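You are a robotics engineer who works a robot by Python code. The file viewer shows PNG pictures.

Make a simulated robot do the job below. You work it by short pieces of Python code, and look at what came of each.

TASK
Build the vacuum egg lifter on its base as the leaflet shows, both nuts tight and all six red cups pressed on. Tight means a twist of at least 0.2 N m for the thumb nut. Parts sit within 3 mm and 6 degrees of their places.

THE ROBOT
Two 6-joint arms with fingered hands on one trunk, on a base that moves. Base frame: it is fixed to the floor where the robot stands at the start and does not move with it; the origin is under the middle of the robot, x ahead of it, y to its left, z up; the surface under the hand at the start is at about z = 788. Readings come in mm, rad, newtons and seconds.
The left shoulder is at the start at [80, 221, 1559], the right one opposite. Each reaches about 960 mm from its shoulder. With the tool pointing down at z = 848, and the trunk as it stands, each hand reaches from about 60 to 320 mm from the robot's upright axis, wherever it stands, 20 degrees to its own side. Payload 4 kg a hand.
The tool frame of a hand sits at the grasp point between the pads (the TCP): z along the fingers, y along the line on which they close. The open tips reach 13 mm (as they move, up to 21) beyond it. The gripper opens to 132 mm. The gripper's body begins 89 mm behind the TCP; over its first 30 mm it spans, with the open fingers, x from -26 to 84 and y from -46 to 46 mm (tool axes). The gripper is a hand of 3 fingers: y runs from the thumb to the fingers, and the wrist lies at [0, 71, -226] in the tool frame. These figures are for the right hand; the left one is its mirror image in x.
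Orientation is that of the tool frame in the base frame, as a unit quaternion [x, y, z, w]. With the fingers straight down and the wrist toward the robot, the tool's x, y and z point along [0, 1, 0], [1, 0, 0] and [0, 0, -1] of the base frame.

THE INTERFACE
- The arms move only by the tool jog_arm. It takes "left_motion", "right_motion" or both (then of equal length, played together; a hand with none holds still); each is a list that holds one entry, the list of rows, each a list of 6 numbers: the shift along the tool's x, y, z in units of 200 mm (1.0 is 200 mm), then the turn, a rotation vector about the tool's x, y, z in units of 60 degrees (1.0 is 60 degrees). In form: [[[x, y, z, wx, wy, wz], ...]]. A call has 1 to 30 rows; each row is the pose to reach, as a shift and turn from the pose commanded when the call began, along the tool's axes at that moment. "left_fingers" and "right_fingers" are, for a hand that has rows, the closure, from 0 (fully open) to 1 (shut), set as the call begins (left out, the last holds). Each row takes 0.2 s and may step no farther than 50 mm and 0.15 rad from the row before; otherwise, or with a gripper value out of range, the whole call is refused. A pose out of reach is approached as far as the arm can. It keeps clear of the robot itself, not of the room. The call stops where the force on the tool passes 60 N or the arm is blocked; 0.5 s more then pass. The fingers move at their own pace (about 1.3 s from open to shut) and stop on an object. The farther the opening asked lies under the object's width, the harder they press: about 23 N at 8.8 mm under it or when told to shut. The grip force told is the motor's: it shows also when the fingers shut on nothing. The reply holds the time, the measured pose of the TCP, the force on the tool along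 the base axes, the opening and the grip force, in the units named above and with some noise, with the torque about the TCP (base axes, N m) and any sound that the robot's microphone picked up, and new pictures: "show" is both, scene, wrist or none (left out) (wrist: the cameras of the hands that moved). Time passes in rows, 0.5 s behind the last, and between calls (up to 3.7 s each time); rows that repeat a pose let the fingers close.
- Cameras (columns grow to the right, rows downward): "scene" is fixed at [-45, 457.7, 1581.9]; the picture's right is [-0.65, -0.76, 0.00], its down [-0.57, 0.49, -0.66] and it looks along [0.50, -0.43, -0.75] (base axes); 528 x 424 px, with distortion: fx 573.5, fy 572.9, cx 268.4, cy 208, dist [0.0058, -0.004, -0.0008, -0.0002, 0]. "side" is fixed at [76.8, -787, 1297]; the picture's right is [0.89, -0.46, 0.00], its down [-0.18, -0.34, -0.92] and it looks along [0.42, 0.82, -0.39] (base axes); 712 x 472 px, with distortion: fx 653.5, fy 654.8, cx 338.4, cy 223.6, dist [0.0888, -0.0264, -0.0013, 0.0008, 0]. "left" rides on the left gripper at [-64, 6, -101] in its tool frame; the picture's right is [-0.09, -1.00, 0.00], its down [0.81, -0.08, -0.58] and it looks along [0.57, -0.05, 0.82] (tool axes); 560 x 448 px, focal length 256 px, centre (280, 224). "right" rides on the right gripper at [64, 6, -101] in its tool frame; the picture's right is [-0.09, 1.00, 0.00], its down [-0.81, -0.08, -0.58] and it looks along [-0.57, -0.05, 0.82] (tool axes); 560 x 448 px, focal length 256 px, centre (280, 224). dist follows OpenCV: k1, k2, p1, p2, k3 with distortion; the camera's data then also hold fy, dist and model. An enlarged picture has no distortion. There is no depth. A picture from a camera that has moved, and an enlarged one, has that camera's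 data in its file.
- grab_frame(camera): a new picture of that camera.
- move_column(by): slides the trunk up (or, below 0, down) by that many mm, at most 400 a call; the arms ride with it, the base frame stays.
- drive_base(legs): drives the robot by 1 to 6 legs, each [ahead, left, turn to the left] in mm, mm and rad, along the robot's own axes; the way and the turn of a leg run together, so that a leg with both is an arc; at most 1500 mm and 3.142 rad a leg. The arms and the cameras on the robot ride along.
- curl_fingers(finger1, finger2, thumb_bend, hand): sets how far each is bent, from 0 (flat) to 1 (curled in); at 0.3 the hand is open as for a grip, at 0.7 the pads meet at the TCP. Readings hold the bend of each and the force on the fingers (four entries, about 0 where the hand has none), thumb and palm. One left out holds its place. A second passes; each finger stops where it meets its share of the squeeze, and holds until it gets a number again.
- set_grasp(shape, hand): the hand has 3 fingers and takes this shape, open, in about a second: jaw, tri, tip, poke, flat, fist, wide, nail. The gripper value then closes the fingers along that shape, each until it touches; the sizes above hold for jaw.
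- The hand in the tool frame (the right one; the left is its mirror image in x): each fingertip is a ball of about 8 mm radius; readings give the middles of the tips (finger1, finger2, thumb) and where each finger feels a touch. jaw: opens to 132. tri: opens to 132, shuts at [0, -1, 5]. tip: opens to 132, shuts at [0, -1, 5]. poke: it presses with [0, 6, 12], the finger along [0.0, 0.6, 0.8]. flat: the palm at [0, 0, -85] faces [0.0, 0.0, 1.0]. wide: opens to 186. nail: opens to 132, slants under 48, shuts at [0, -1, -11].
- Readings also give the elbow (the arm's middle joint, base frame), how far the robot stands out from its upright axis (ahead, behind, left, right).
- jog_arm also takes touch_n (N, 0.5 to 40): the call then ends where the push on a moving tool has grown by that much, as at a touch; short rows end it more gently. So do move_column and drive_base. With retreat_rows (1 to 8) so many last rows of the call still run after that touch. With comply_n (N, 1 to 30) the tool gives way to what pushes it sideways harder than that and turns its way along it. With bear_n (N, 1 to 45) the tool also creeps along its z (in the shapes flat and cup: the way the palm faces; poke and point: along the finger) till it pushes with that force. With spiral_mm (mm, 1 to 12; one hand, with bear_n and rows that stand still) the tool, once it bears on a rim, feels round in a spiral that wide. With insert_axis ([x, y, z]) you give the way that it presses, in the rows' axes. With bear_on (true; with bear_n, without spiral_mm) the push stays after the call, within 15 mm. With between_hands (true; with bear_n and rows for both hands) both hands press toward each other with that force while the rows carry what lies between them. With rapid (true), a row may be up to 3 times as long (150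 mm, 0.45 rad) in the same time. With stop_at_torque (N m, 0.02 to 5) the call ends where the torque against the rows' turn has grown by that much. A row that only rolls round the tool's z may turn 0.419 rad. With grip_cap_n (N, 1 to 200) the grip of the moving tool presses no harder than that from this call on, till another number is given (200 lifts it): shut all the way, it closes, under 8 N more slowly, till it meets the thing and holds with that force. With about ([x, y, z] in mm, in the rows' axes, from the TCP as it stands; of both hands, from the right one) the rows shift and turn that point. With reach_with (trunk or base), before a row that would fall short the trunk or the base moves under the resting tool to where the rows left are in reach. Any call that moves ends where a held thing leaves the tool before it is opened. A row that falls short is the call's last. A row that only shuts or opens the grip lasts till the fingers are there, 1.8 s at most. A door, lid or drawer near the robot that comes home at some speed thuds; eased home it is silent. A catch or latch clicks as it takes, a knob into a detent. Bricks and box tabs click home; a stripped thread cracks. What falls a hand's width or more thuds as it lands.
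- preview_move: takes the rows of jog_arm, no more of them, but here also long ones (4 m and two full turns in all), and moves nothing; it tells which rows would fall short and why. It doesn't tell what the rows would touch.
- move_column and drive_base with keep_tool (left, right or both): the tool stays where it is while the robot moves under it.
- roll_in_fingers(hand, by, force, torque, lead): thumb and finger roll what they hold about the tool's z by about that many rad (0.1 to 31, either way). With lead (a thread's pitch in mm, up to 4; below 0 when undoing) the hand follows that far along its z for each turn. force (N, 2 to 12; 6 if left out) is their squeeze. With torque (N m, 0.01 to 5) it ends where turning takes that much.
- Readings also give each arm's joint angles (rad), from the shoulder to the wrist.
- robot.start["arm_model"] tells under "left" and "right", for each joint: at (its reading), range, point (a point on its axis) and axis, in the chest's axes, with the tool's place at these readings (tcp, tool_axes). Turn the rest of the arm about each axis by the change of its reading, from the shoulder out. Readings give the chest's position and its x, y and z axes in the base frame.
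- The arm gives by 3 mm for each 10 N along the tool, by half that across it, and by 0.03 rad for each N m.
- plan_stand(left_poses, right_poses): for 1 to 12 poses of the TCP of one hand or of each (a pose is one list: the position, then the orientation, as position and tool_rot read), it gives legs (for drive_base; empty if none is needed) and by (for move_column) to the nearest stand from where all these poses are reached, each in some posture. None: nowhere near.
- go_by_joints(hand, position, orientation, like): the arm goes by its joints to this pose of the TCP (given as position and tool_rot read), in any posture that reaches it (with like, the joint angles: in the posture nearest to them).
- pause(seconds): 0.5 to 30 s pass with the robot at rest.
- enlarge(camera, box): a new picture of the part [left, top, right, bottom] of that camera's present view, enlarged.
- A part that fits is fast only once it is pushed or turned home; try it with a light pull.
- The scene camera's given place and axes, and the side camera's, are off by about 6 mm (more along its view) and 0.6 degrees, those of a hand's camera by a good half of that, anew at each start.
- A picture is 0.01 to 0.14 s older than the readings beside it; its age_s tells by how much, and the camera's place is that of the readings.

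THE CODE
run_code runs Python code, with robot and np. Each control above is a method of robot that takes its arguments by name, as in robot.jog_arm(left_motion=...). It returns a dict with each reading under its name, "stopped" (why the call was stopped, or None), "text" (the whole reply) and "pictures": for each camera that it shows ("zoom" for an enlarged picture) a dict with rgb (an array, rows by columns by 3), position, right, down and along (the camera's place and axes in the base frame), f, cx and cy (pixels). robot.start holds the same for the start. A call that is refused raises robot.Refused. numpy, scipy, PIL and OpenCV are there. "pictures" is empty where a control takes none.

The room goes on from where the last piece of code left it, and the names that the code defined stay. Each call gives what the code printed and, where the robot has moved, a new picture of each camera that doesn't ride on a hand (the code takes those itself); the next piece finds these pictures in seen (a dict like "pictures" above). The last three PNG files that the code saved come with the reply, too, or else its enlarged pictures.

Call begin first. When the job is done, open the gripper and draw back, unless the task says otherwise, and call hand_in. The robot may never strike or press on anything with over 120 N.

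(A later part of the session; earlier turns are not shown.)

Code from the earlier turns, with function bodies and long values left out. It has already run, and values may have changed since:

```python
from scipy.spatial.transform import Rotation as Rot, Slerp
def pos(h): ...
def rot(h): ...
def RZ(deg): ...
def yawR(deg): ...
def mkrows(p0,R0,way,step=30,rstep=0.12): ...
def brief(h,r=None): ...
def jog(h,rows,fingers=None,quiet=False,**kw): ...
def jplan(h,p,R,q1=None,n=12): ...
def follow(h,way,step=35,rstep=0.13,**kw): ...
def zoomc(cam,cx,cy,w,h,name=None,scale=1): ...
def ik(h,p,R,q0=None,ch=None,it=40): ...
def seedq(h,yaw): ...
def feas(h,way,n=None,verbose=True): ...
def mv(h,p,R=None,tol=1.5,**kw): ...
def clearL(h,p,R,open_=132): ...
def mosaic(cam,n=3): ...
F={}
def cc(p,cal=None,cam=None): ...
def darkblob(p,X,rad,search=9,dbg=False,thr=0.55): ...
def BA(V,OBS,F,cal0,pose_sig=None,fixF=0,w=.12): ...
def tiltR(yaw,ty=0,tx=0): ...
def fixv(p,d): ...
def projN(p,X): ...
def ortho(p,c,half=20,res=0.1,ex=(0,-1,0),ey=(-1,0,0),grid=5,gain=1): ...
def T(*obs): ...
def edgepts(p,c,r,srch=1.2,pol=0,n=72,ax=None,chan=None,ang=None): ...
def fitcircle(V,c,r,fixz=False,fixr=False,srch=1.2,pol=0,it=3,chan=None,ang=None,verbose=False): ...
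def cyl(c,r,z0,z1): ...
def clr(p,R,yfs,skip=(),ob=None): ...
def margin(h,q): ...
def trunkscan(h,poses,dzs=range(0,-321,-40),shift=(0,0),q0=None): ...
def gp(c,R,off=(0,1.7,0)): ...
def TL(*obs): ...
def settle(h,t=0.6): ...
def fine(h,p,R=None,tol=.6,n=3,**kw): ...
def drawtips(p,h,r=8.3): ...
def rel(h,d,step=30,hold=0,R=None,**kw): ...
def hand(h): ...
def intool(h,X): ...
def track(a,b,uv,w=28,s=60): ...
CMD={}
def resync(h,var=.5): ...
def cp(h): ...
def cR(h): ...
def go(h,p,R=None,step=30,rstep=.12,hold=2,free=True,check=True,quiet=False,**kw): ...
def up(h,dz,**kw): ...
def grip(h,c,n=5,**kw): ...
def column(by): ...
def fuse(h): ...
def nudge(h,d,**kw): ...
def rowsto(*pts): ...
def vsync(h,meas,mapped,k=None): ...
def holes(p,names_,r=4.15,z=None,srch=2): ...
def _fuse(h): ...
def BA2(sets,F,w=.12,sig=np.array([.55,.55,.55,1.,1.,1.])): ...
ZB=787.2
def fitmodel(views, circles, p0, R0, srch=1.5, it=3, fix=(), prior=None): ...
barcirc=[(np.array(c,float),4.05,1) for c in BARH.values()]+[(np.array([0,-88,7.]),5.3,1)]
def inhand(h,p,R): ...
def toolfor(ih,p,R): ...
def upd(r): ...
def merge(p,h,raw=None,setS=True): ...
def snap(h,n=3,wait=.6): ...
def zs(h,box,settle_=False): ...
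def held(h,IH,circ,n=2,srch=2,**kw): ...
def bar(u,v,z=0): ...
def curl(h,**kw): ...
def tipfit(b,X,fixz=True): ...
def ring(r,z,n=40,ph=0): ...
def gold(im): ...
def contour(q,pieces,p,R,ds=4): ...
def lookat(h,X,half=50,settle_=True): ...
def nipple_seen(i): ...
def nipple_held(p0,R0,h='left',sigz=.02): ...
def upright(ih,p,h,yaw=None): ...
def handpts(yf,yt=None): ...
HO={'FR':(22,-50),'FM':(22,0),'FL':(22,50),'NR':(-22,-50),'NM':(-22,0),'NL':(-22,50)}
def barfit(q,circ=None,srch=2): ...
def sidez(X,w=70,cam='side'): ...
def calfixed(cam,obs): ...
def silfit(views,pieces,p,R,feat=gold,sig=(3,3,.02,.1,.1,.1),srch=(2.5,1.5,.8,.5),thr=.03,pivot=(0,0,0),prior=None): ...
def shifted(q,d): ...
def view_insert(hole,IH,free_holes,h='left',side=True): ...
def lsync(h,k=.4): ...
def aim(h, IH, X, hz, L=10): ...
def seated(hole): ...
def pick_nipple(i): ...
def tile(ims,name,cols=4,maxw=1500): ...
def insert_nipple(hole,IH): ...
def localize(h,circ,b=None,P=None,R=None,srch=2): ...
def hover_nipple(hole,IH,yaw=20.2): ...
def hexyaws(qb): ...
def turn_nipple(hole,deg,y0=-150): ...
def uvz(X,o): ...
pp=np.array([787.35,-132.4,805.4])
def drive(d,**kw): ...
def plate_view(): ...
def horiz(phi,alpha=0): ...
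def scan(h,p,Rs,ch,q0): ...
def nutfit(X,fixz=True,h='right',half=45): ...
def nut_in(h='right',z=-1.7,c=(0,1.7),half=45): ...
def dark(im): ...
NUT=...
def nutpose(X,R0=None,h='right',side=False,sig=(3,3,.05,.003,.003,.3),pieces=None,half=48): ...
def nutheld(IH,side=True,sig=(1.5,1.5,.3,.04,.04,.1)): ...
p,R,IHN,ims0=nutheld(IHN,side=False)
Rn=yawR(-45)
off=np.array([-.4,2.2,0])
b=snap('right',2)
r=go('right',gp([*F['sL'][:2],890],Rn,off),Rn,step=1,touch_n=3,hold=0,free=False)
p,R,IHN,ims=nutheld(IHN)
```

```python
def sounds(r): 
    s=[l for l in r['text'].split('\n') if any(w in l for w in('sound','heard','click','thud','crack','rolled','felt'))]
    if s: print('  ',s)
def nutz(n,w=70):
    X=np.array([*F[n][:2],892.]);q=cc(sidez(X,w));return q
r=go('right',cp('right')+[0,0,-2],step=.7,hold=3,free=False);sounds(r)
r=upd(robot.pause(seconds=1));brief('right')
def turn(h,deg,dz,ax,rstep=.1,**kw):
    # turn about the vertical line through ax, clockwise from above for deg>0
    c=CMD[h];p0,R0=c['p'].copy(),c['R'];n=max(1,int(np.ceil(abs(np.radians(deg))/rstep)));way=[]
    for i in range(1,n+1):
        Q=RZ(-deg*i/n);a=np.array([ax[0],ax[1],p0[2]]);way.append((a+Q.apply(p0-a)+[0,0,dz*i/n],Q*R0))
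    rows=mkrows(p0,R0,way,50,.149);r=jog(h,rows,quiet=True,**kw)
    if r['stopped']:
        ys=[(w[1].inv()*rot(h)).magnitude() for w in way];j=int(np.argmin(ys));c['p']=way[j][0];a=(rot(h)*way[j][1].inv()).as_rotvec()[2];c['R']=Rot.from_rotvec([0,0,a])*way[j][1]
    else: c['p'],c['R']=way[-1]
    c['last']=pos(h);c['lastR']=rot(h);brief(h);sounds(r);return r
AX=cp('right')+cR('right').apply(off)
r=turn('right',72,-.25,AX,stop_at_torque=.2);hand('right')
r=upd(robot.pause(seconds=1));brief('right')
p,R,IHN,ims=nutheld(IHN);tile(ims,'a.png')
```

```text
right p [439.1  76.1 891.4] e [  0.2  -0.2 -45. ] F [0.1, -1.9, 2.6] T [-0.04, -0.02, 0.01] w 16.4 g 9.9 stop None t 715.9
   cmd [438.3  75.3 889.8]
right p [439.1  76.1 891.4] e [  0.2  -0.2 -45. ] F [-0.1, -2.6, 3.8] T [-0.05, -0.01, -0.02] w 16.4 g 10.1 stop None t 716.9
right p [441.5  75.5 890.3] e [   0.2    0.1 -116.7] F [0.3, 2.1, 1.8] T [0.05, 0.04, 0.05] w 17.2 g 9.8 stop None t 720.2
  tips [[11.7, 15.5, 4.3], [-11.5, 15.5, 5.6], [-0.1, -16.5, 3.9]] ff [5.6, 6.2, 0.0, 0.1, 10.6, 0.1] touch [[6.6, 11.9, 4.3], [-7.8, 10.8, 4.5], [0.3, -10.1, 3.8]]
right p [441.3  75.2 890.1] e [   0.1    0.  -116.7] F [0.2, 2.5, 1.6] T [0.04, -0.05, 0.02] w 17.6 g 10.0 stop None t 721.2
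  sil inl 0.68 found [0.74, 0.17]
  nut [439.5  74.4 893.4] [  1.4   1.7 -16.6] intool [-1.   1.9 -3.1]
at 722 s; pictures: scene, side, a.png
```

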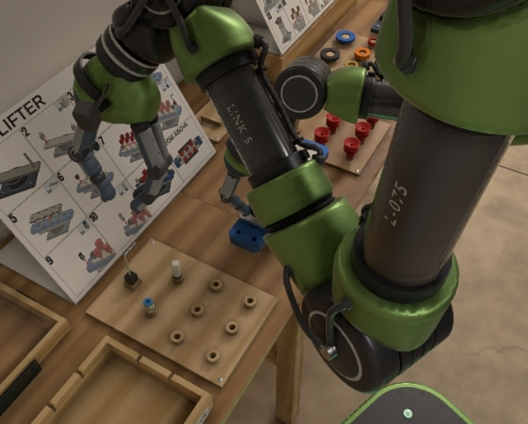

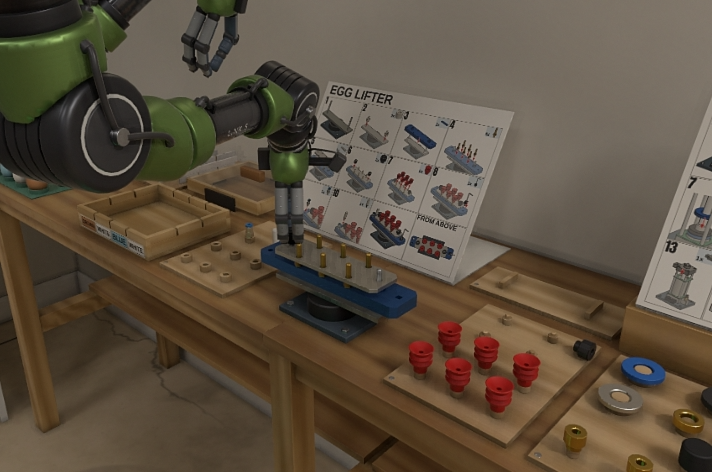

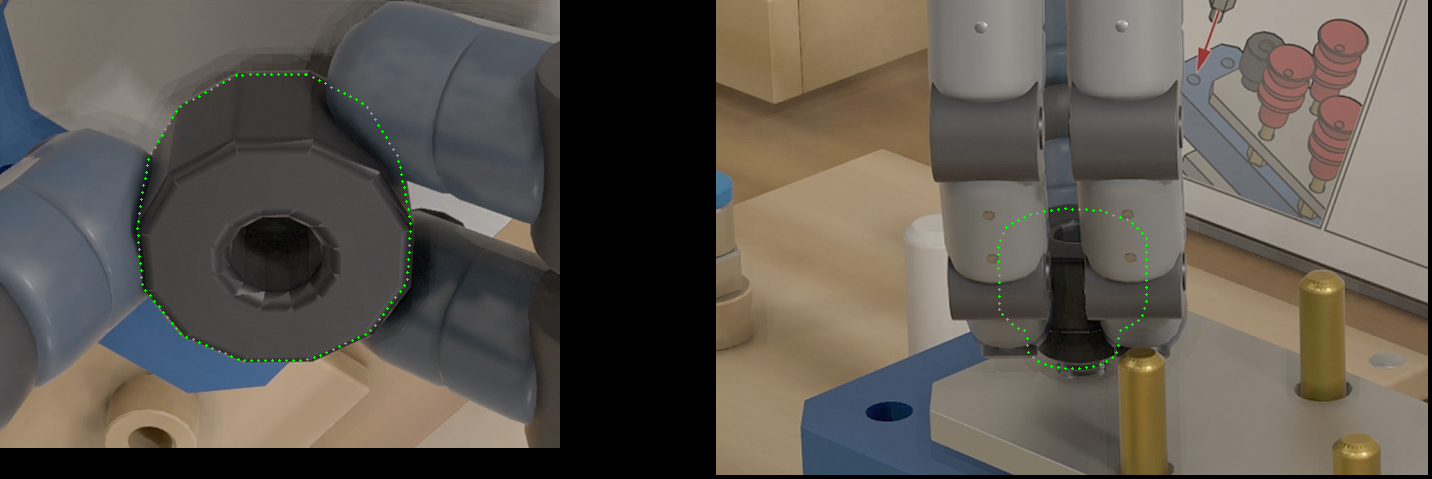

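```python
TUB={n:[cyl(bar(*HO[n]),4,854,891)] for n in HO}
print(min(clr(gp([*F['sL'][:2],887],yawR(y),off),yawR(y),[23],ob=TUB) for y in range(-125,-35,5)))
def nut_side(n,z0,show=True):
    X=np.array([*F[n][:2],z0]);q=cc(sidez(X-[0,0,10],70));p,R,ims=silfit([q],NUT,X,RZ(0),feat=dark,sig=(.5,.5,3,.02,.02,.3),srch=(3,2,1,.5))
    return p,R,ims
def stroke(AX,deg,dz,cap=10,tq=.2,n=None,z0=None):
    jog('right',[[0]*6]*3,fingers=.77,quiet=True)
    c=CMD['right'];p0=cp('right');R1=RZ(deg)*c['R'];a=np.array([*AX[:2],p0[2]])
    go('right',a+RZ(deg).apply(p0-a),R1,rstep=.14,free=False,quiet=True,hold=1)
    out=None
    if n: out=nut_side(n,z0);print('  nut top',out[0].round(2))
    jog('right',[[0]*6]*4,fingers=1.0,grip_cap_n=cap,quiet=True)
    r=turn('right',deg,dz,AX,stop_at_torque=tq)
    return r,out
z0=894;keep=[]
for i in range(4):
    r,out=stroke(AX,76,-.26,n='sL',z0=z0);z0=out[0][2];keep+=out[2]
    if r['stopped']: break
tile([keep[0],keep[-1]],'a.png')
```

```text
(0.1, 'FL')
  sil inl 0.81 found [0.75]
  nut top [439.99  73.38 895.05]
right p [441.9  75.  888.8] e [   0.     0.  -117.1] F [-0.6, 1.1, -0.3] T [-0.01, -0.01, -0.02] w 18.5 g 7.2 stop None t 731.8
  sil inl 0.77 found [0.8]
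  nut top [440.01  73.36 894.71]
right p [440.7  76.2 888.5] e [  -0.2   -0.2 -116.9] F [-2.9, 1.2, 0.4] T [0.0, 0.03, -0.02] w 16.8 g 10.1 stop None t 740.8
  sil inl 0.85 found [0.78]
  nut top [439.92  73.37 894.43]
right p [442.3  76.5 890.2] e [  -0.1   -0.1 -116.9] F [-1.4, 2.5, -0.7] T [0.02, 0.0, 0.03] w 18.8 g 10.0 stop None t 750.0
  sil inl 0.81 found [0.86]
  nut top [439.98  73.36 894.16]
right p [440.4  75.9 887.8] e [  -0.2   -0.2 -116.7] F [-1.4, 0.6, 0.2] T [0.02, 0.03, 0.02] w 19.3 g 10.2 stop None t 758.9
at 759 s; pictures: scene, side, a.png
```

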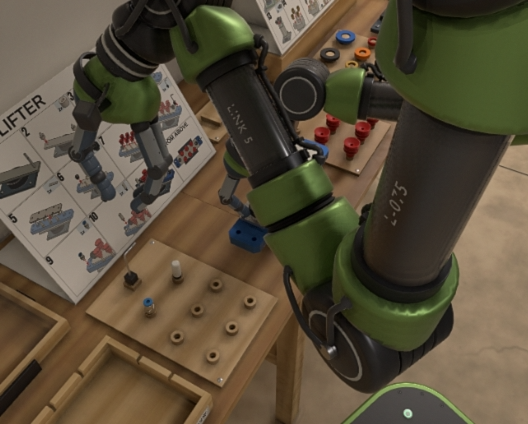

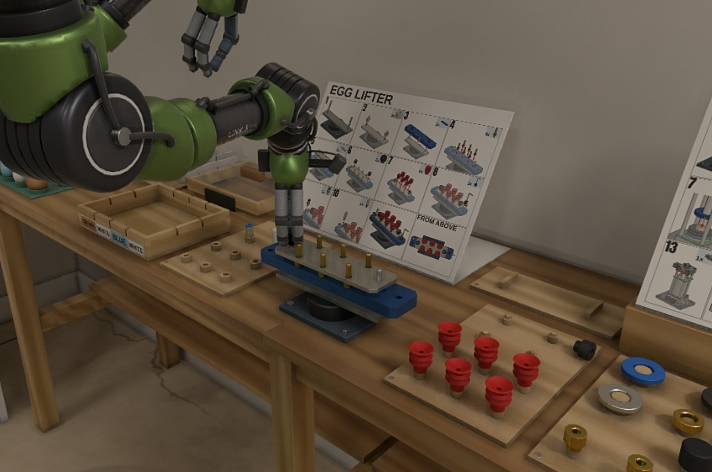

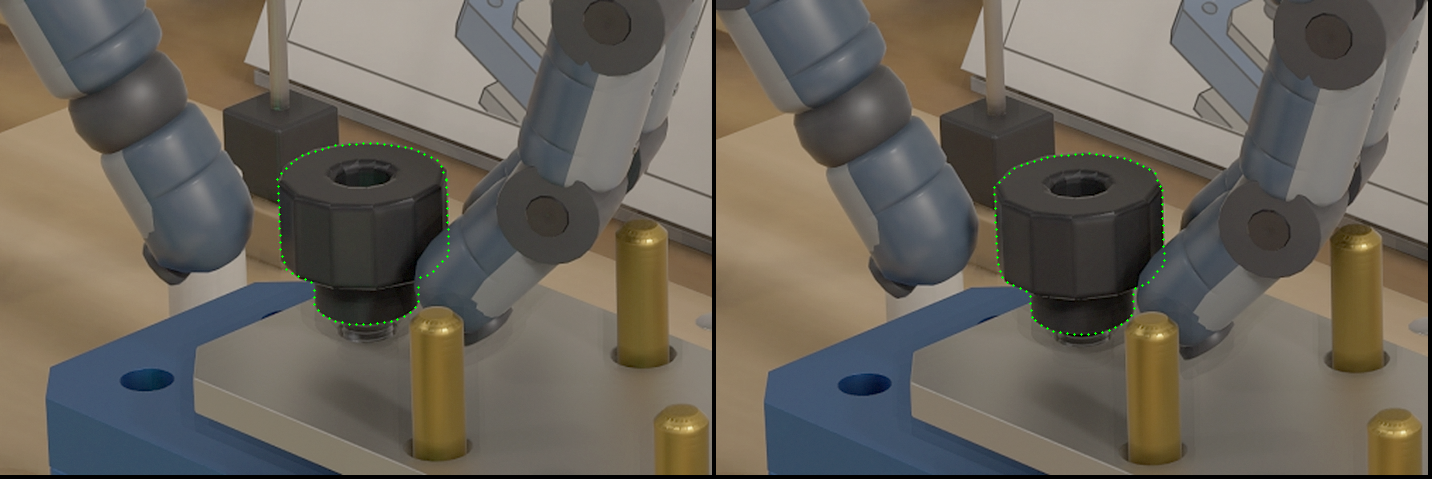

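```python
go('right',[cp('right')[0]-.5,cp('right')[1]+.3,889.5],free=False,fingers=.78,quiet=True);AX=AX+[-.5,.3,0]
def stroke(AX,deg,dz,cap=10,tq=.2,n=None,z0=None,op=.785):
    jog('right',[[0]*6]*3,fingers=op,quiet=True)
    c=CMD['right'];p0=cp('right');R1=RZ(deg)*c['R'];a=np.array([*AX[:2],p0[2]])
    go('right',a+RZ(deg).apply(p0-a),R1,rstep=.14,free=False,quiet=True,hold=1)
    out=None
    if n: out=nut_side(n,z0);print('  nut top',out[0].round(2))
    jog('right',[[0]*6]*4,fingers=1.0,grip_cap_n=cap,quiet=True)
    r=turn('right',deg,dz,AX,stop_at_torque=tq)
    return r,out
keep=[]
for i in range(16):
    r,out=stroke(AX,76,0,n='sL',z0=z0,tq=.12);z0=out[0][2];keep+=out[2]
    if r['stopped'] or z0<890.6: break
hand('right');tile([keep[-1]],'a.png')
```

```text
sil inl 0.85 found [0.79]
  nut top [439.88  73.39 893.94]
right p [438.8  75.8 888.8] e [   0.1    0.2 -116.8] F [-2.2, 0.7, -0.1] T [-0.02, 0.01, 0.0] w 19.1 g 10.0 stop None t 768.8
  sil inl 0.94 found [0.77]
  nut top [440.02  73.36 893.76]
right p [441.1  75.3 889.8] e [  -0.1    0.2 -116.8] F [-1.3, 4.9, -0.3] T [0.09, 0.0, 0.02] w 15.4 g 10.5 stop None t 778.2
  sil inl 0.9 found [0.72]
  nut top [439.96  73.36 893.49]
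right p [441.4  75.  888.7] e [  -0.3   -0.2 -116.9] F [-1.0, 1.3, -0.5] T [-0.01, 0.0, 0.0] w 16.7 g 10.1 stop None t 787.6
  sil inl 0.81 found [0.81]
  nut top [440.02  73.33 893.14]
right p [441.2  75.7 889.1] e [  -0.2    0.1 -116.9] F [-1.5, 2.6, -0.6] T [0.02, 0.0, 0.04] w 15.6 g 10.3 stop None t 796.8
  sil inl 0.8 found [0.81]
  nut top [439.95  73.36 892.97]
right p [440.9  74.6 889.7] e [  -0.2    0.1 -116.8] F [0.5, 3.2, 0.4] T [0.03, 0.01, 0.04] w 16.4 g 10.4 stop None t 806.2
  sil inl 0.91 found [0.8]
  nut top [439.97  73.35 892.6 ]
right p [440.6  75.9 888.9] e [  -0.2   -0.1 -117.1] F [-1.1, 2.3, -0.4] T [0.01, 0.0, 0.04] w 16.1 g 9.6 stop None t 814.9
  sil inl 0.8 found [0.83]
  nut top [440.04  73.33 892.4 ]
right p [440.2  76.1 887.9] e [  -0.1   -0.1 -116.8] F [0.6, 2.2, 0.4] T [0.05, 0.0, 0.0] w 16.3 g 9.8 stop None t 824.3
  sil inl 0.86 found [0.77]
  nut top [439.96  73.36 892.2 ]
right p [440.   75.6 889.1] e [  -0.1    0.1 -117.1] F [-2.6, 2.4, -0.7] T [-0.01, 0.0, 0.03] w 15.9 g 10.0 stop None t 833.4
  sil inl 0.91 found [0.76]
  nut top [440.06  73.31 891.92]
right p [440.4  75.8 889.8] e [  -0.     0.1 -116.9] F [-3.7, 3.5, 0.3] T [0.02, 0.02, 0.04] w 16.0 g 10.0 stop None t 842.3
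  sil inl 0.78 found [0.7]
  nut top [439.95  73.36 891.73]
right p [440.6  74.9 889.6] e [  -0.1    0.2 -116.8] F [-1.2, 2.4, 0.6] T [0.03, 0.02, 0.04] w 14.4 g 10.0 stop None t 852.5
  sil inl 0.77 found [0.72]
  nut top [440.    73.33 891.4 ]
right p [440.3  75.9 888.7] e [   0.     0.  -117.1] F [-3.7, 0.8, -0.4] T [-0.01, 0.05, 0.0] w 17.4 g 9.4 stop None t 861.6
  sil inl 0.76 found [0.72]
  nut top [439.98  73.33 891.04]
right p [439.6  75.3 888.2] e [  -0.1   -0.  -116.8] F [-3.4, 2.9, 0.4] T [0.01, 0.03, 0.01] w 17.0 g 10.2 stop None t 871.1
  sil inl 0.84 found [0.69]
  nut top [439.98  73.34 890.82]
right p [439.9  75.9 889.3] e [  -0.3    0.2 -116.9] F [-4.4, 4.7, 0.2] T [-0.02, 0.04, 0.0] w 18.7 g 10.7 stop None t 881.1
  sil inl 0.77 found [0.71]
  nut top [439.91  73.36 890.62]
right p [440.1  75.2 889.1] e [  -0.3    0.2 -116.7] F [-2.7, 2.6, -0.7] T [-0.01, 0.04, 0.03] w 19.8 g 10.2 stop None t 890.9
  sil inl 0.87 found [0.73]
  nut top [440.01  73.34 890.41]
right p [442.   74.8 889.5] e [  -0.3   -0.1 -113.3] F [-0.8, 1.2, -0.3] T [0.0, 0.0, 0.1] w 17.2 g 10.3 stop stopped in row 14 (right hand): the torque grew by the amount asked; the commanded pose is now the measured one t 903.4
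  tips [[11.6, 15.4, 5.2], [-11.4, 15.2, 5.5], [1.0, -16.0, 3.9]] ff [6.1, 4.7, 0.0, 0.1, 9.1, 0.0] touch [[7.7, 10.9, 4.6], [-7.5, 11.2, 5.3], [-0.1, -11.1, 4.2]]
at 903 s; pictures: scene, side, a.png
```

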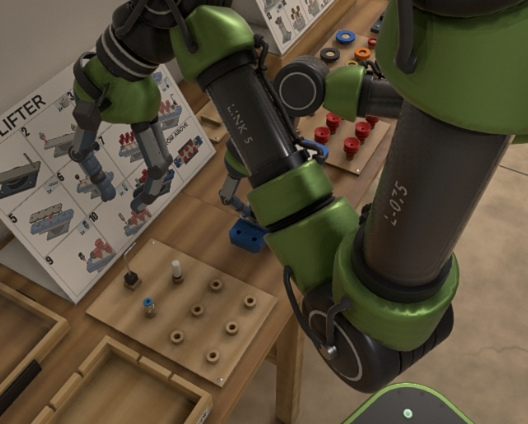

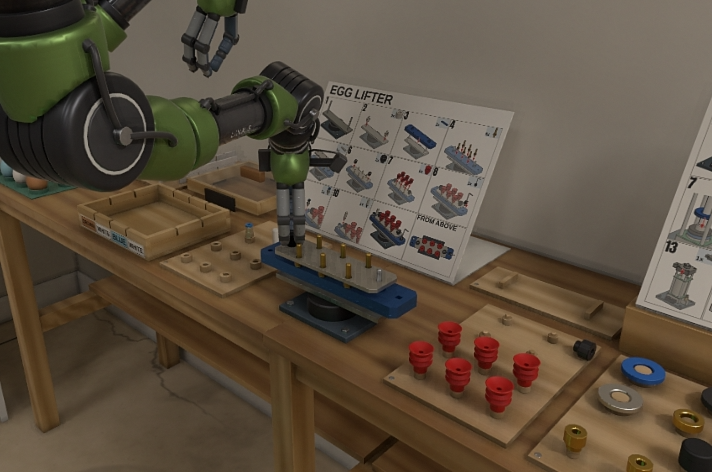

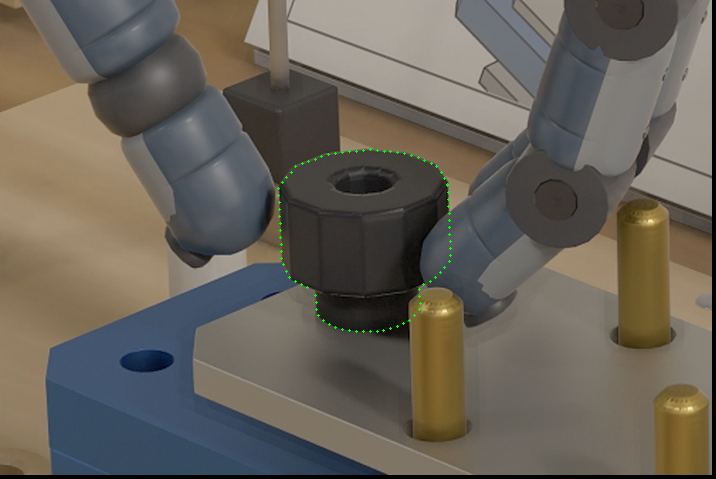

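```python
def tighten(n,goal=.32,y0=-55,off=np.array([-.2,1.9,0]),z=888.3,ymin=-118):
    jog('right',[[0]*6]*3,fingers=.785,quiet=True)
    ax=np.array([*F[n][:2],z])+[-.3,.3,0];go('right',ax-yawR(y0).apply(off),yawR(y0),rstep=.14,quiet=True)
    t0=np.mean([robot.pause(seconds=2)['right_torque'][2]]);print('zero',t0)
    grip('right',1.0,n=5,grip_cap_n=200);y=y0
    while y>ymin:
        r=turn('right',4,0,ax,rstep=.035);y-=4
        r2=upd(robot.pause(seconds=1));tz=r2['right_torque'][2]-t0;sounds(r2);print('   mean torque',round(tz,2))
        if tz>=goal: break
    return tz
import io,contextlib
tz=tighten('sL');hand('right');tile([sidez(np.array([*F['sL'][:2],882]),70)['rgb']],'a.png')
```

```text
zero -0.01
right p [437.6  75.2 886.7] e [  0.3   0.  -54.7] F [-0.5, 0.7, 0.2] T [-0.05, -0.1, -0.1] w 17.7 g 22.7 stop None t 911.8
  tips [[12.6, 16.1, 5.0], [-12.1, 15.3, 5.1], [-0.2, -15.1, 3.4]] ff [11.3, 9.7, 0.0, 0.1, 21.5, 0.0] touch [[8.4, 12.6, 5.1], [-6.5, 12.1, 5.1], [-1.0, -9.5, 3.0]]
right p [437.9  75.3 886.9] e [  0.1  -0.  -58.5] F [-0.6, 1.8, -0.7] T [-0.04, -0.04, 0.07] w 17.2 g 22.2 stop None t 912.7
   mean torque 0.04
right p [438.   75.3 886.7] e [  0.    0.1 -62.1] F [0.1, 0.7, -0.1] T [-0.01, -0.06, 0.12] w 17.1 g 22.9 stop None t 914.4
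   mean torque 0.18
right p [437.2  76.3 886.3] e [  0.4   0.2 -66.5] F [0.2, 3.2, 0.2] T [-0.03, -0.03, 0.16] w 17.1 g 22.4 stop None t 916.3
   mean torque 0.17
right p [437.5  76.2 886.3] e [  0.    0.2 -70.3] F [-0.9, 4.2, 0.0] T [-0.01, -0.06, 0.15] w 17.2 g 23.4 stop None t 918.1
   mean torque 0.17
right p [438.2  75.5 886.2] e [ -0.2   0.4 -74.4] F [-0.8, 4.1, 0.1] T [-0.02, -0.03, 0.18] w 17.1 g 23.2 stop None t 920.0
   mean torque 0.13
right p [438.4  75.6 886.2] e [ -0.3   0.1 -78.1] F [-2.5, 2.6, 0.0] T [-0.05, -0.01, 0.15] w 17.1 g 23.0 stop None t 921.7
   mean torque 0.17
right p [438.4  75.8 886.2] e [ -0.3   0.3 -82.2] F [1.1, 2.4, -0.4] T [-0.01, -0.01, 0.18] w 17.1 g 22.9 stop None t 923.6
   mean torque 0.2
right p [438.6  75.8 886.4] e [ -0.3   0.1 -86.2] F [0.5, 3.6, -3.2] T [0.0, 0.0, 0.19] w 17.1 g 23.0 stop None t 925.4
   mean torque 0.22
right p [439.5  76.3 887.6] e [ -0.3   0.1 -90.2] F [-0.7, 4.3, 0.1] T [-0.05, -0.01, 0.19] w 17.1 g 23.6 stop None t 927.3
   mean torque 0.22
right p [439.6  76.3 887.5] e [ -0.1   0.3 -94.4] F [0.5, 3.5, 0.1] T [-0.04, -0.03, 0.16] w 17.1 g 22.6 stop None t 929.2
   mean torque 0.19
right p [439.8  76.2 887.7] e [ -0.1   0.4 -98.1] F [0.7, 3.8, -0.1] T [-0.02, -0.02, 0.25] w 17.1 g 22.6 stop None t 931.0
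   mean torque 0.26
right p [439.8  75.5 887.2] e [  -0.     0.3 -102.2] F [0.4, 3.0, 0.1] T [-0.02, 0.01, 0.25] w 17.1 g 23.0 stop None t 932.9
   mean torque 0.28
right p [440.   75.  887.3] e [  -0.2    0.3 -106.1] F [0.9, 3.2, 0.4] T [0.04, -0.02, 0.23] w 16.4 g 23.1 stop None t 934.8
   mean torque 0.22
right p [441.   75.5 887. ] e [  -0.2    0.4 -110.3] F [0.2, 2.2, 0.1] T [0.0, -0.01, 0.28] w 16.3 g 23.2 stop None t 936.7
   mean torque 0.27
right p [441.2  75.6 887. ] e [  -0.2    0.4 -114. ] F [1.4, 2.1, -0.5] T [0.01, 0.04, 0.28] w 16.7 g 22.8 stop None t 938.6
   mean torque 0.24
right p [441.3  75.6 887. ] e [  -0.3    0.3 -118.2] F [1.6, 2.7, -0.3] T [0.0, 0.01, 0.28] w 16.7 g 23.2 stop None t 940.5
   mean torque 0.28
  tips [[11.9, 13.9, 5.2], [-12.1, 13.6, 4.5], [0.2, -15.5, 2.8]] ff [17.8, 9.3, 0.0, 0.1, 23.1, 0.0] touch [[7.8, 11.3, 4.5], [-7.9, 11.4, 4.5], [-0.3, -9.3, 2.6]]
at 942 s; pictures: scene, side, a.png
```

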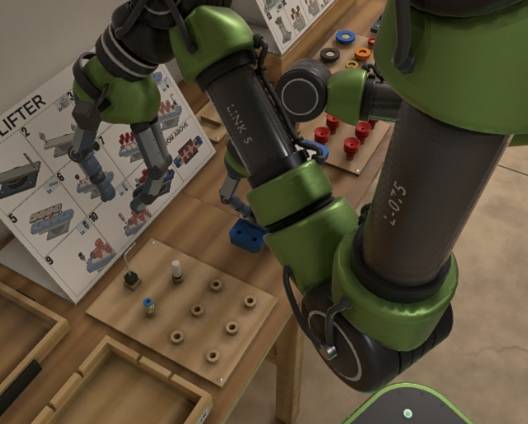

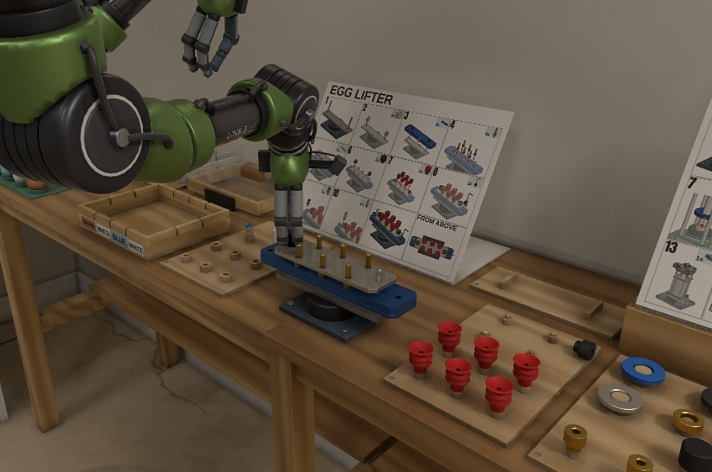

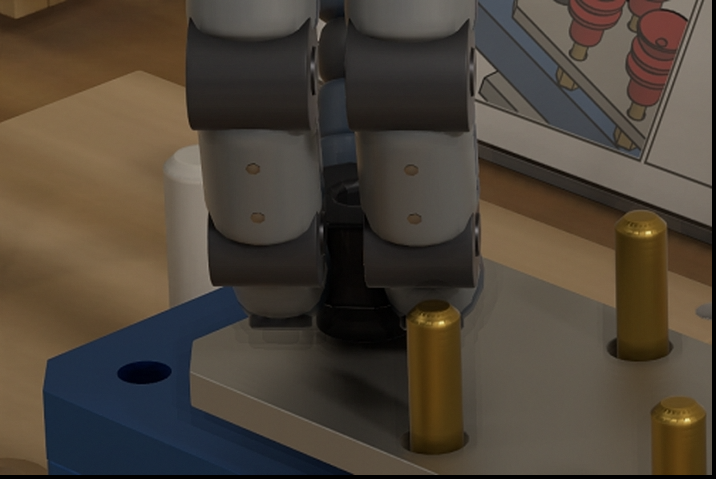

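```python
def nutyaw(n):
    X=np.array([*F[n][:2],890.2]);q=lookat('right',X-[0,0,5],48);best=None
    with contextlib.redirect_stdout(io.StringIO()):
        p,R,ims=silfit([q],NUT,X,RZ(0),feat=dark,sig=(2,2,.05,.003,.003,.5),srch=(3,2,1.5,.8,.5),thr=.03,pivot=(0,0,-7))
    return R.as_euler('xyz',degrees=True)[2]%30,ims
def tighten2(n,deg,y0=-60,off=np.array([-.2,1.9,0]),z=888.6):
    jog('right',[[0]*6]*3,fingers=.785,quiet=True)
    ax=np.array([*F[n][:2],z])+[-.3,.5,0];go('right',ax-yawR(y0).apply(off),yawR(y0),rstep=.14,quiet=True)
    a0,_=nutyaw(n);jog('right',[[0]*6]*5,fingers=1.0,grip_cap_n=200,quiet=True);T=[]
    for i in range(int(deg/5)):
        with contextlib.redirect_stdout(io.StringIO()): r=turn('right',5,0,ax,rstep=.035)
        r2=upd(robot.pause(seconds=1));sounds(r);sounds(r2);T.append((r['right_torque'][2],r2['right_torque'][2]))
        if np.mean(T[-2:])>.37: break
    print('torques',T);jog('right',[[0]*6]*3,fingers=.785,quiet=True);a1,ims=nutyaw(n);print('hand turned',5*len(T),'nut angle mod 30',round(a0,1),'->',round(a1,1),'turned',round((a0-a1)%30,1))
    return ims
ims=tighten2('sL',30);up('right',50,step=10)
p,R,im2=nut_side('sL',890.2);print(p);tile(ims+im2,'a.png')
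```

```text
torques [(0.08, 0.13), (0.22, 0.19), (0.27, 0.31), (0.32, 0.3), (0.28, 0.29), (0.34, 0.32)]
hand turned 30 nut angle mod 30 12.5 -> 29.1 turned 13.4
right p [438.1  73.6 936.2] e [  0.2   0.2 -89.7] F [-0.1, -0.3, -1.1] T [-0.03, 0.0, 0.01] w 28.8 g 0.0 stop None t 966.1
   cmd [439.2  75.3 938.2]
  sil inl 0.8 found [0.88]
[440.035  73.33  890.123]
at 966 s; pictures: scene, side, a.png
```

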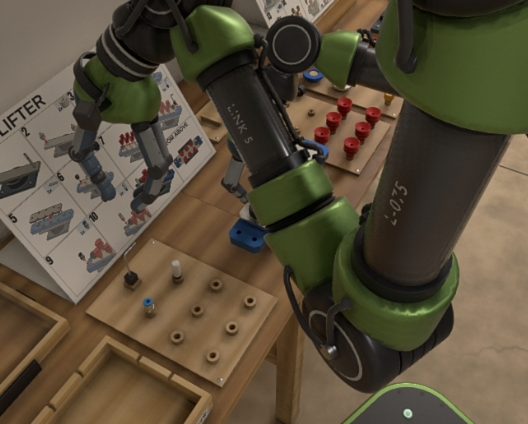

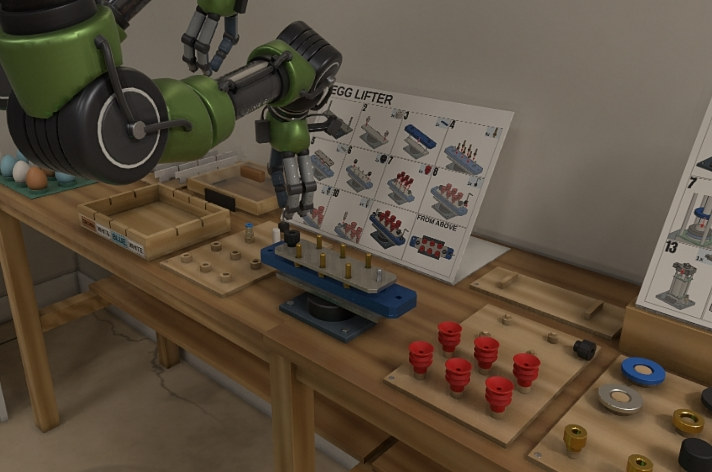

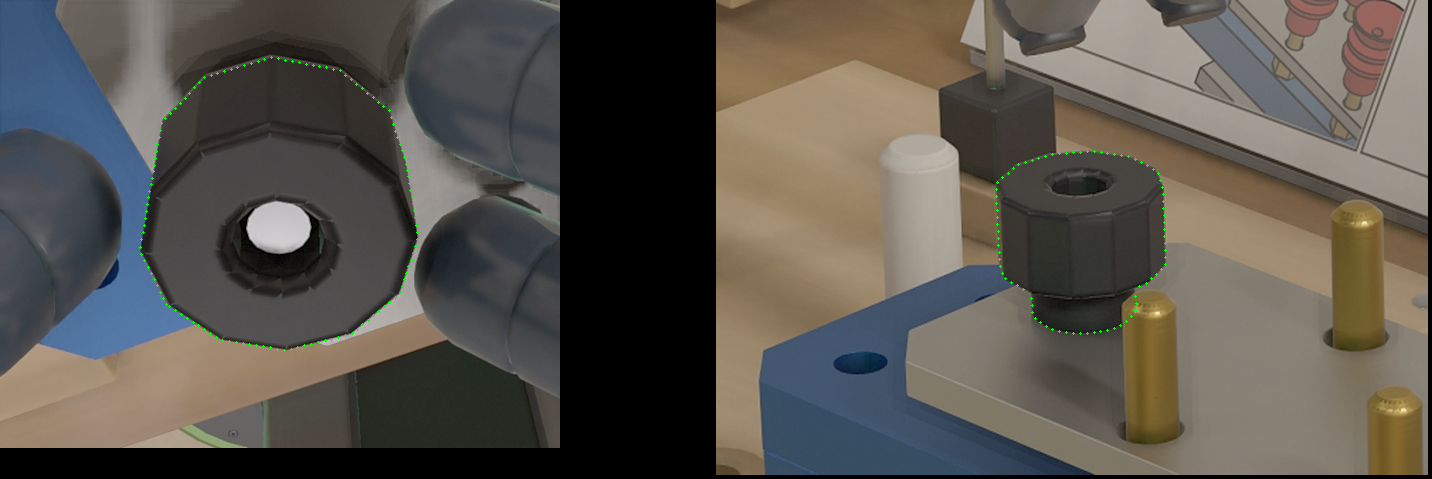

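```python
go('right',[560,-150,1060],yawR(-120))
column(-120)
go('right',[680,-255,930],yawR(-160));go('right',[700,-268,880],yawR(-160),step=15)
def Rlying(a):  # nut's axis (boss to top face) points along the angle a
    n=np.array([np.cos(np.radians(a)),np.sin(np.radians(a)),0]);y=np.array([0,0,1.]);return Rot.from_matrix(np.array([np.cross(y,n),y,n]).T)*RZ(15)
X0=np.array([712.3,-277.5,ZB+12.6])+7*np.array([np.cos(np.radians(-73)),np.sin(np.radians(-73)),0])
q=lookat('right',X0,48);qs=cc(sidez(X0,80))
p,R,ims=silfit([q,qs],NUT,X0,Rlying(-73),feat=dark,sig=(3,3,.7,.02,.02,.15),srch=(4,2.5,1.5,.8,.5),pivot=(0,0,-7))
n=R.apply([0,0,1]);print(p,n,np.degrees(np.arctan2(n[1],n[0])),p-7*n);tile(ims,'a.png')
```

```text
right p [ 560.9 -151.1 1059.7] e [  -0.2    0.3 -120. ] F [0.3, 0.9, 0.5] T [-0.01, -0.02, -0.01] w 28.9 g 0.1 stop None t 969.5
   cmd [ 560.1 -150.1 1060. ]
right p [ 560.8 -152.1  939.6] e [  -0.2    0.3 -120. ] F [0.2, -0.4, 0.8] T [-0.01, 0.0, -0.02] w 28.9 g 0.0 stop None t 972.6
left p [397.  301.5 997.1] e [ -19.9   -0.1 -145. ] F [-0.5, 0.4, 0.6] T [0.01, 0.01, 0.02] w 27.8 g 0.1 stop None t 973.2
[-0.1, -0.2, 1404.6] None
right p [ 680.8 -256.4  931.6] e [   0.1   -0.1 -159.8] F [1.3, 0.0, -0.6] T [0.0, -0.04, 0.05] w 28.9 g 0.0 stop None t 976.3
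   cmd [ 680.1 -255.2  930.2]
right p [ 701.8 -267.8  880.6] e [   0.1   -0.1 -159.8] F [-0.1, 0.4, 0.0] T [0.01, -0.01, -0.04] w 28.9 g 0.1 stop None t 978.3
   cmd [ 700.5 -267.9  880.2]
  sil inl 0.51 found [0.7, 0.75]
[ 713.388 -283.513  798.863] [ 0.245 -0.97  -0.009] -75.83479311848734 [ 711.675 -276.726  798.925]
at 979 s; pictures: scene, side, a.png
```

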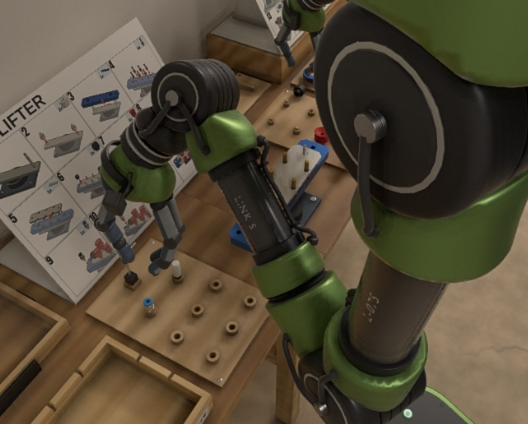

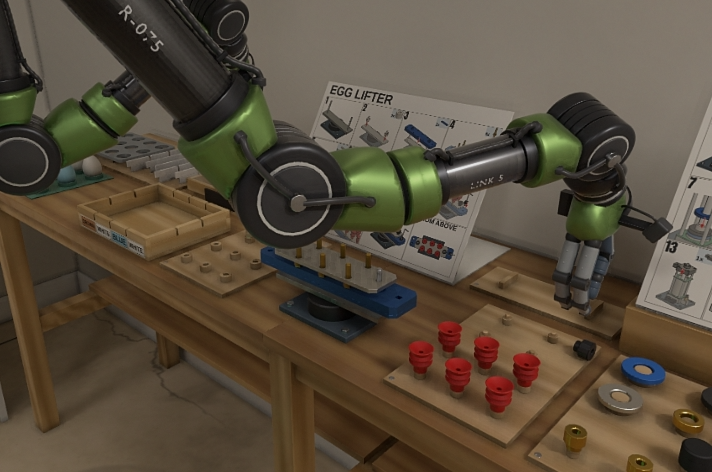

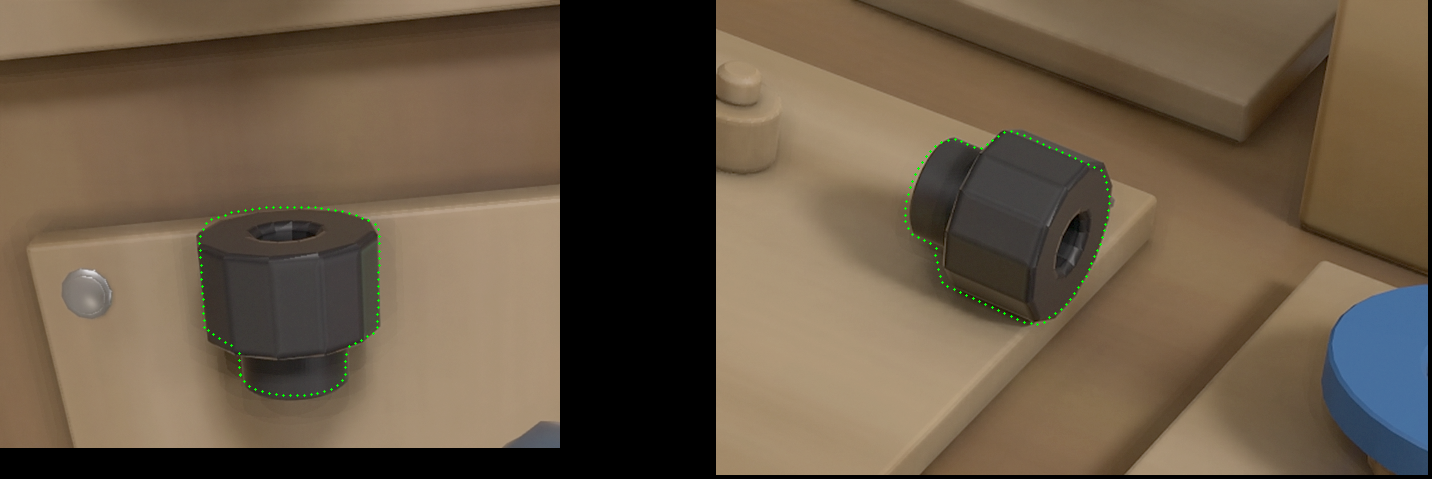

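```python
N2=np.array([711.7,-276.7,799.4]);Rn=yawR(-165);NO=np.array([0,1.0,0])
print(uvz(N2,pp),feas('right',[([*N2[:2],850],Rn),([*N2[:2],804],Rn)]))
go('right',gp([*N2[:2],840],Rn,NO),Rn,fingers=.76,step=10)
def lying(p,R,sig=(3,3,.05,.005,.005,.1),side=False):
    q=lookat('right',p+R.apply([0,0,-8]),55);V=[q]+([cc(sidez(p,80))] if side else [])
    p,R,ims=silfit(V,NUT,p,R,feat=dark,sig=sig,srch=(4,2.5,1.5,.8,.5),pivot=(0,0,-7));n=R.apply([0,0,1]);c=p-7*n
    print('  centre',c.round(1),'axis',n.round(3),'intool',intool('right',c).round(1),rot('right').inv().apply(n).round(3));return p,R,c,ims
p,R,c,ims0=lying(N2+7*n,Rlying(-75));vsync('right',c,N2)
r=go('right',gp([*N2[:2],804.4],Rn,NO),Rn,step=3,touch_n=2.5,hold=0);hand('right')
p,R,c,ims=lying(p,R);tile(ims0+ims,'a.png')
```

```text
[-121.  -109.1  799.4] (0.02885025181597401, array([ 0.127,  0.588,  0.   ,  0.844,  0.347, -0.804,  2.591]))
right p [ 712.  -275.7  838.5] e [  -0.2   -0.3 -164.6] F [0.2, 0.9, -0.9] T [-0.01, -0.01, 0.0] w 32.0 g 0.0 stop None t 980.9
   cmd [ 712.5 -276.2  839.6]
  sil inl 0.82 found [0.99]
  centre [ 711.8 -276.6  799.3] axis [ 0.292 -0.956 -0.   ] intool [ 1.4  0.9 39.2] [ 1.    -0.026 -0.004]
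  vsync [-0.05  0.99] 0.4
right p [ 712.8 -275.8  803.8] e [   0.1   -0.2 -164.9] F [0.1, 0.3, -0.1] T [0.02, 0.02, 0.0] w 32.0 g 0.0 stop None t 984.4
   cmd [ 712.7 -276.3  804.3]
  tips [[11.6, 23.8, 4.1], [-11.8, 23.5, 5.2], [0.3, -24.5, 4.4]] ff [0.0, 0.0, 0.1, 0.0, 0.1, 0.0] touch [[8.9, 11.0, 4.3], [-7.3, 10.3, 4.0], [-0.4, -9.8, 3.2]]
  sil inl 0.85 found [0.98]
  centre [ 712.4 -276.5  799.3] axis [ 0.294 -0.956 -0.   ] intool [0.4 1.1 3.7] [ 0.999 -0.035  0.002]
at 985 s; pictures: scene, side, a.png
```

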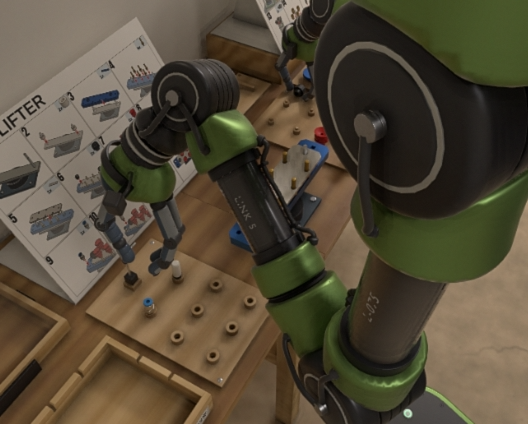

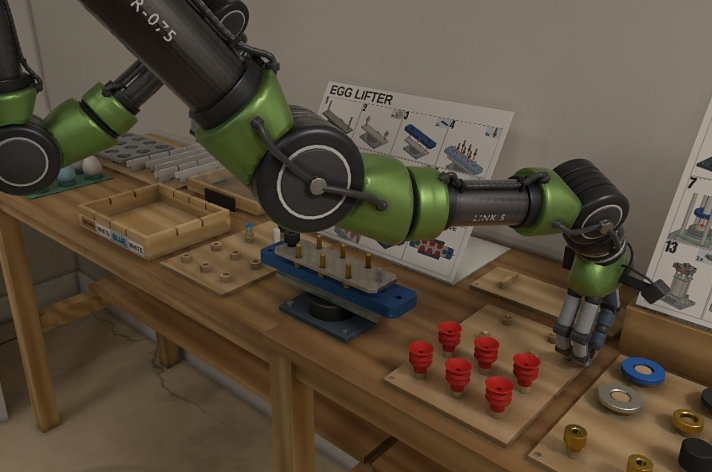

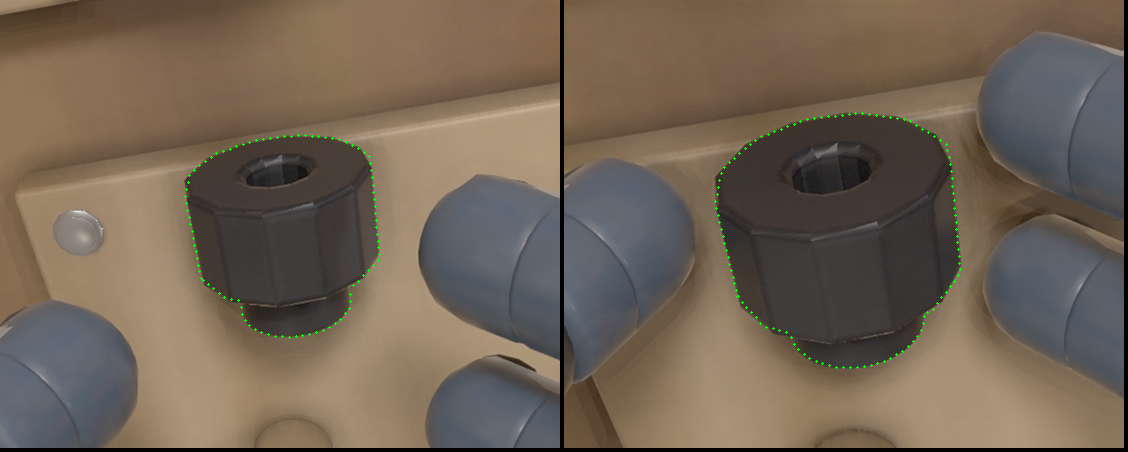

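```python
grip('right',1.0,n=7,grip_cap_n=8)
p,R,c,ims0=lying(p,R,sig=(2,2,.3,.05,.05,.1));IHN=inhand('right',p,R)
up('right',10,step=2,free=False);settle('right',1.5);hand('right')
p,R,c,ims=lying(pos('right')+rot('right').apply(IHN[0]),rot('right')*IHN[1],sig=(1.5,1.5,.5,.05,.05,.1),side=True);IHN=inhand('right',p,R);tile(ims0+ims,'a.png')
```

```text
right p [ 713.  -275.8  803.8] e [   0.1   -0.2 -164.9] F [-0.8, 0.2, 0.1] T [0.03, 0.01, 0.0] w 17.6 g 7.8 stop None t 987.2
  tips [[11.8, 17.9, 5.1], [-11.4, 16.5, 4.9], [0.0, -17.0, 3.7]] ff [3.8, 2.8, 0.1, 0.0, 6.4, 0.1] touch [[8.5, 13.1, 4.7], [-7.6, 12.0, 4.9], [-0.2, -11.1, 3.4]]
  sil inl 0.77 found [0.9]
  centre [ 711.4 -276.5  799.5] axis [ 0.306 -0.952  0.001] intool [0.1 2.  3.5] [ 0.999 -0.048  0.001]
right p [ 714.5 -275.2  814.6] e [   0.1   -0.2 -164.9] F [-0.5, -0.5, 0.5] T [0.02, -0.01, -0.03] w 18.7 g 7.9 stop None t 989.3
   cmd [ 712.7 -276.3  814.3]
  tips [[11.8, 17.9, 5.1], [-11.4, 16.5, 4.9], [0.0, -17.0, 3.7]] ff [4.6, 3.4, 0.1, 0.0, 7.8, 0.1] touch [[7.5, 13.5, 4.7], [-8.3, 12.1, 4.8], [-0.3, -10.6, 3.6]]
  sil inl 0.83 found [0.86, 0.14]
  centre [ 712.2 -276.2  811.3] axis [ 0.306 -0.952  0.007] intool [0.3 2.  3.2] [ 0.999 -0.049 -0.005]
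at 991 s; pictures: scene, side, a.png
```

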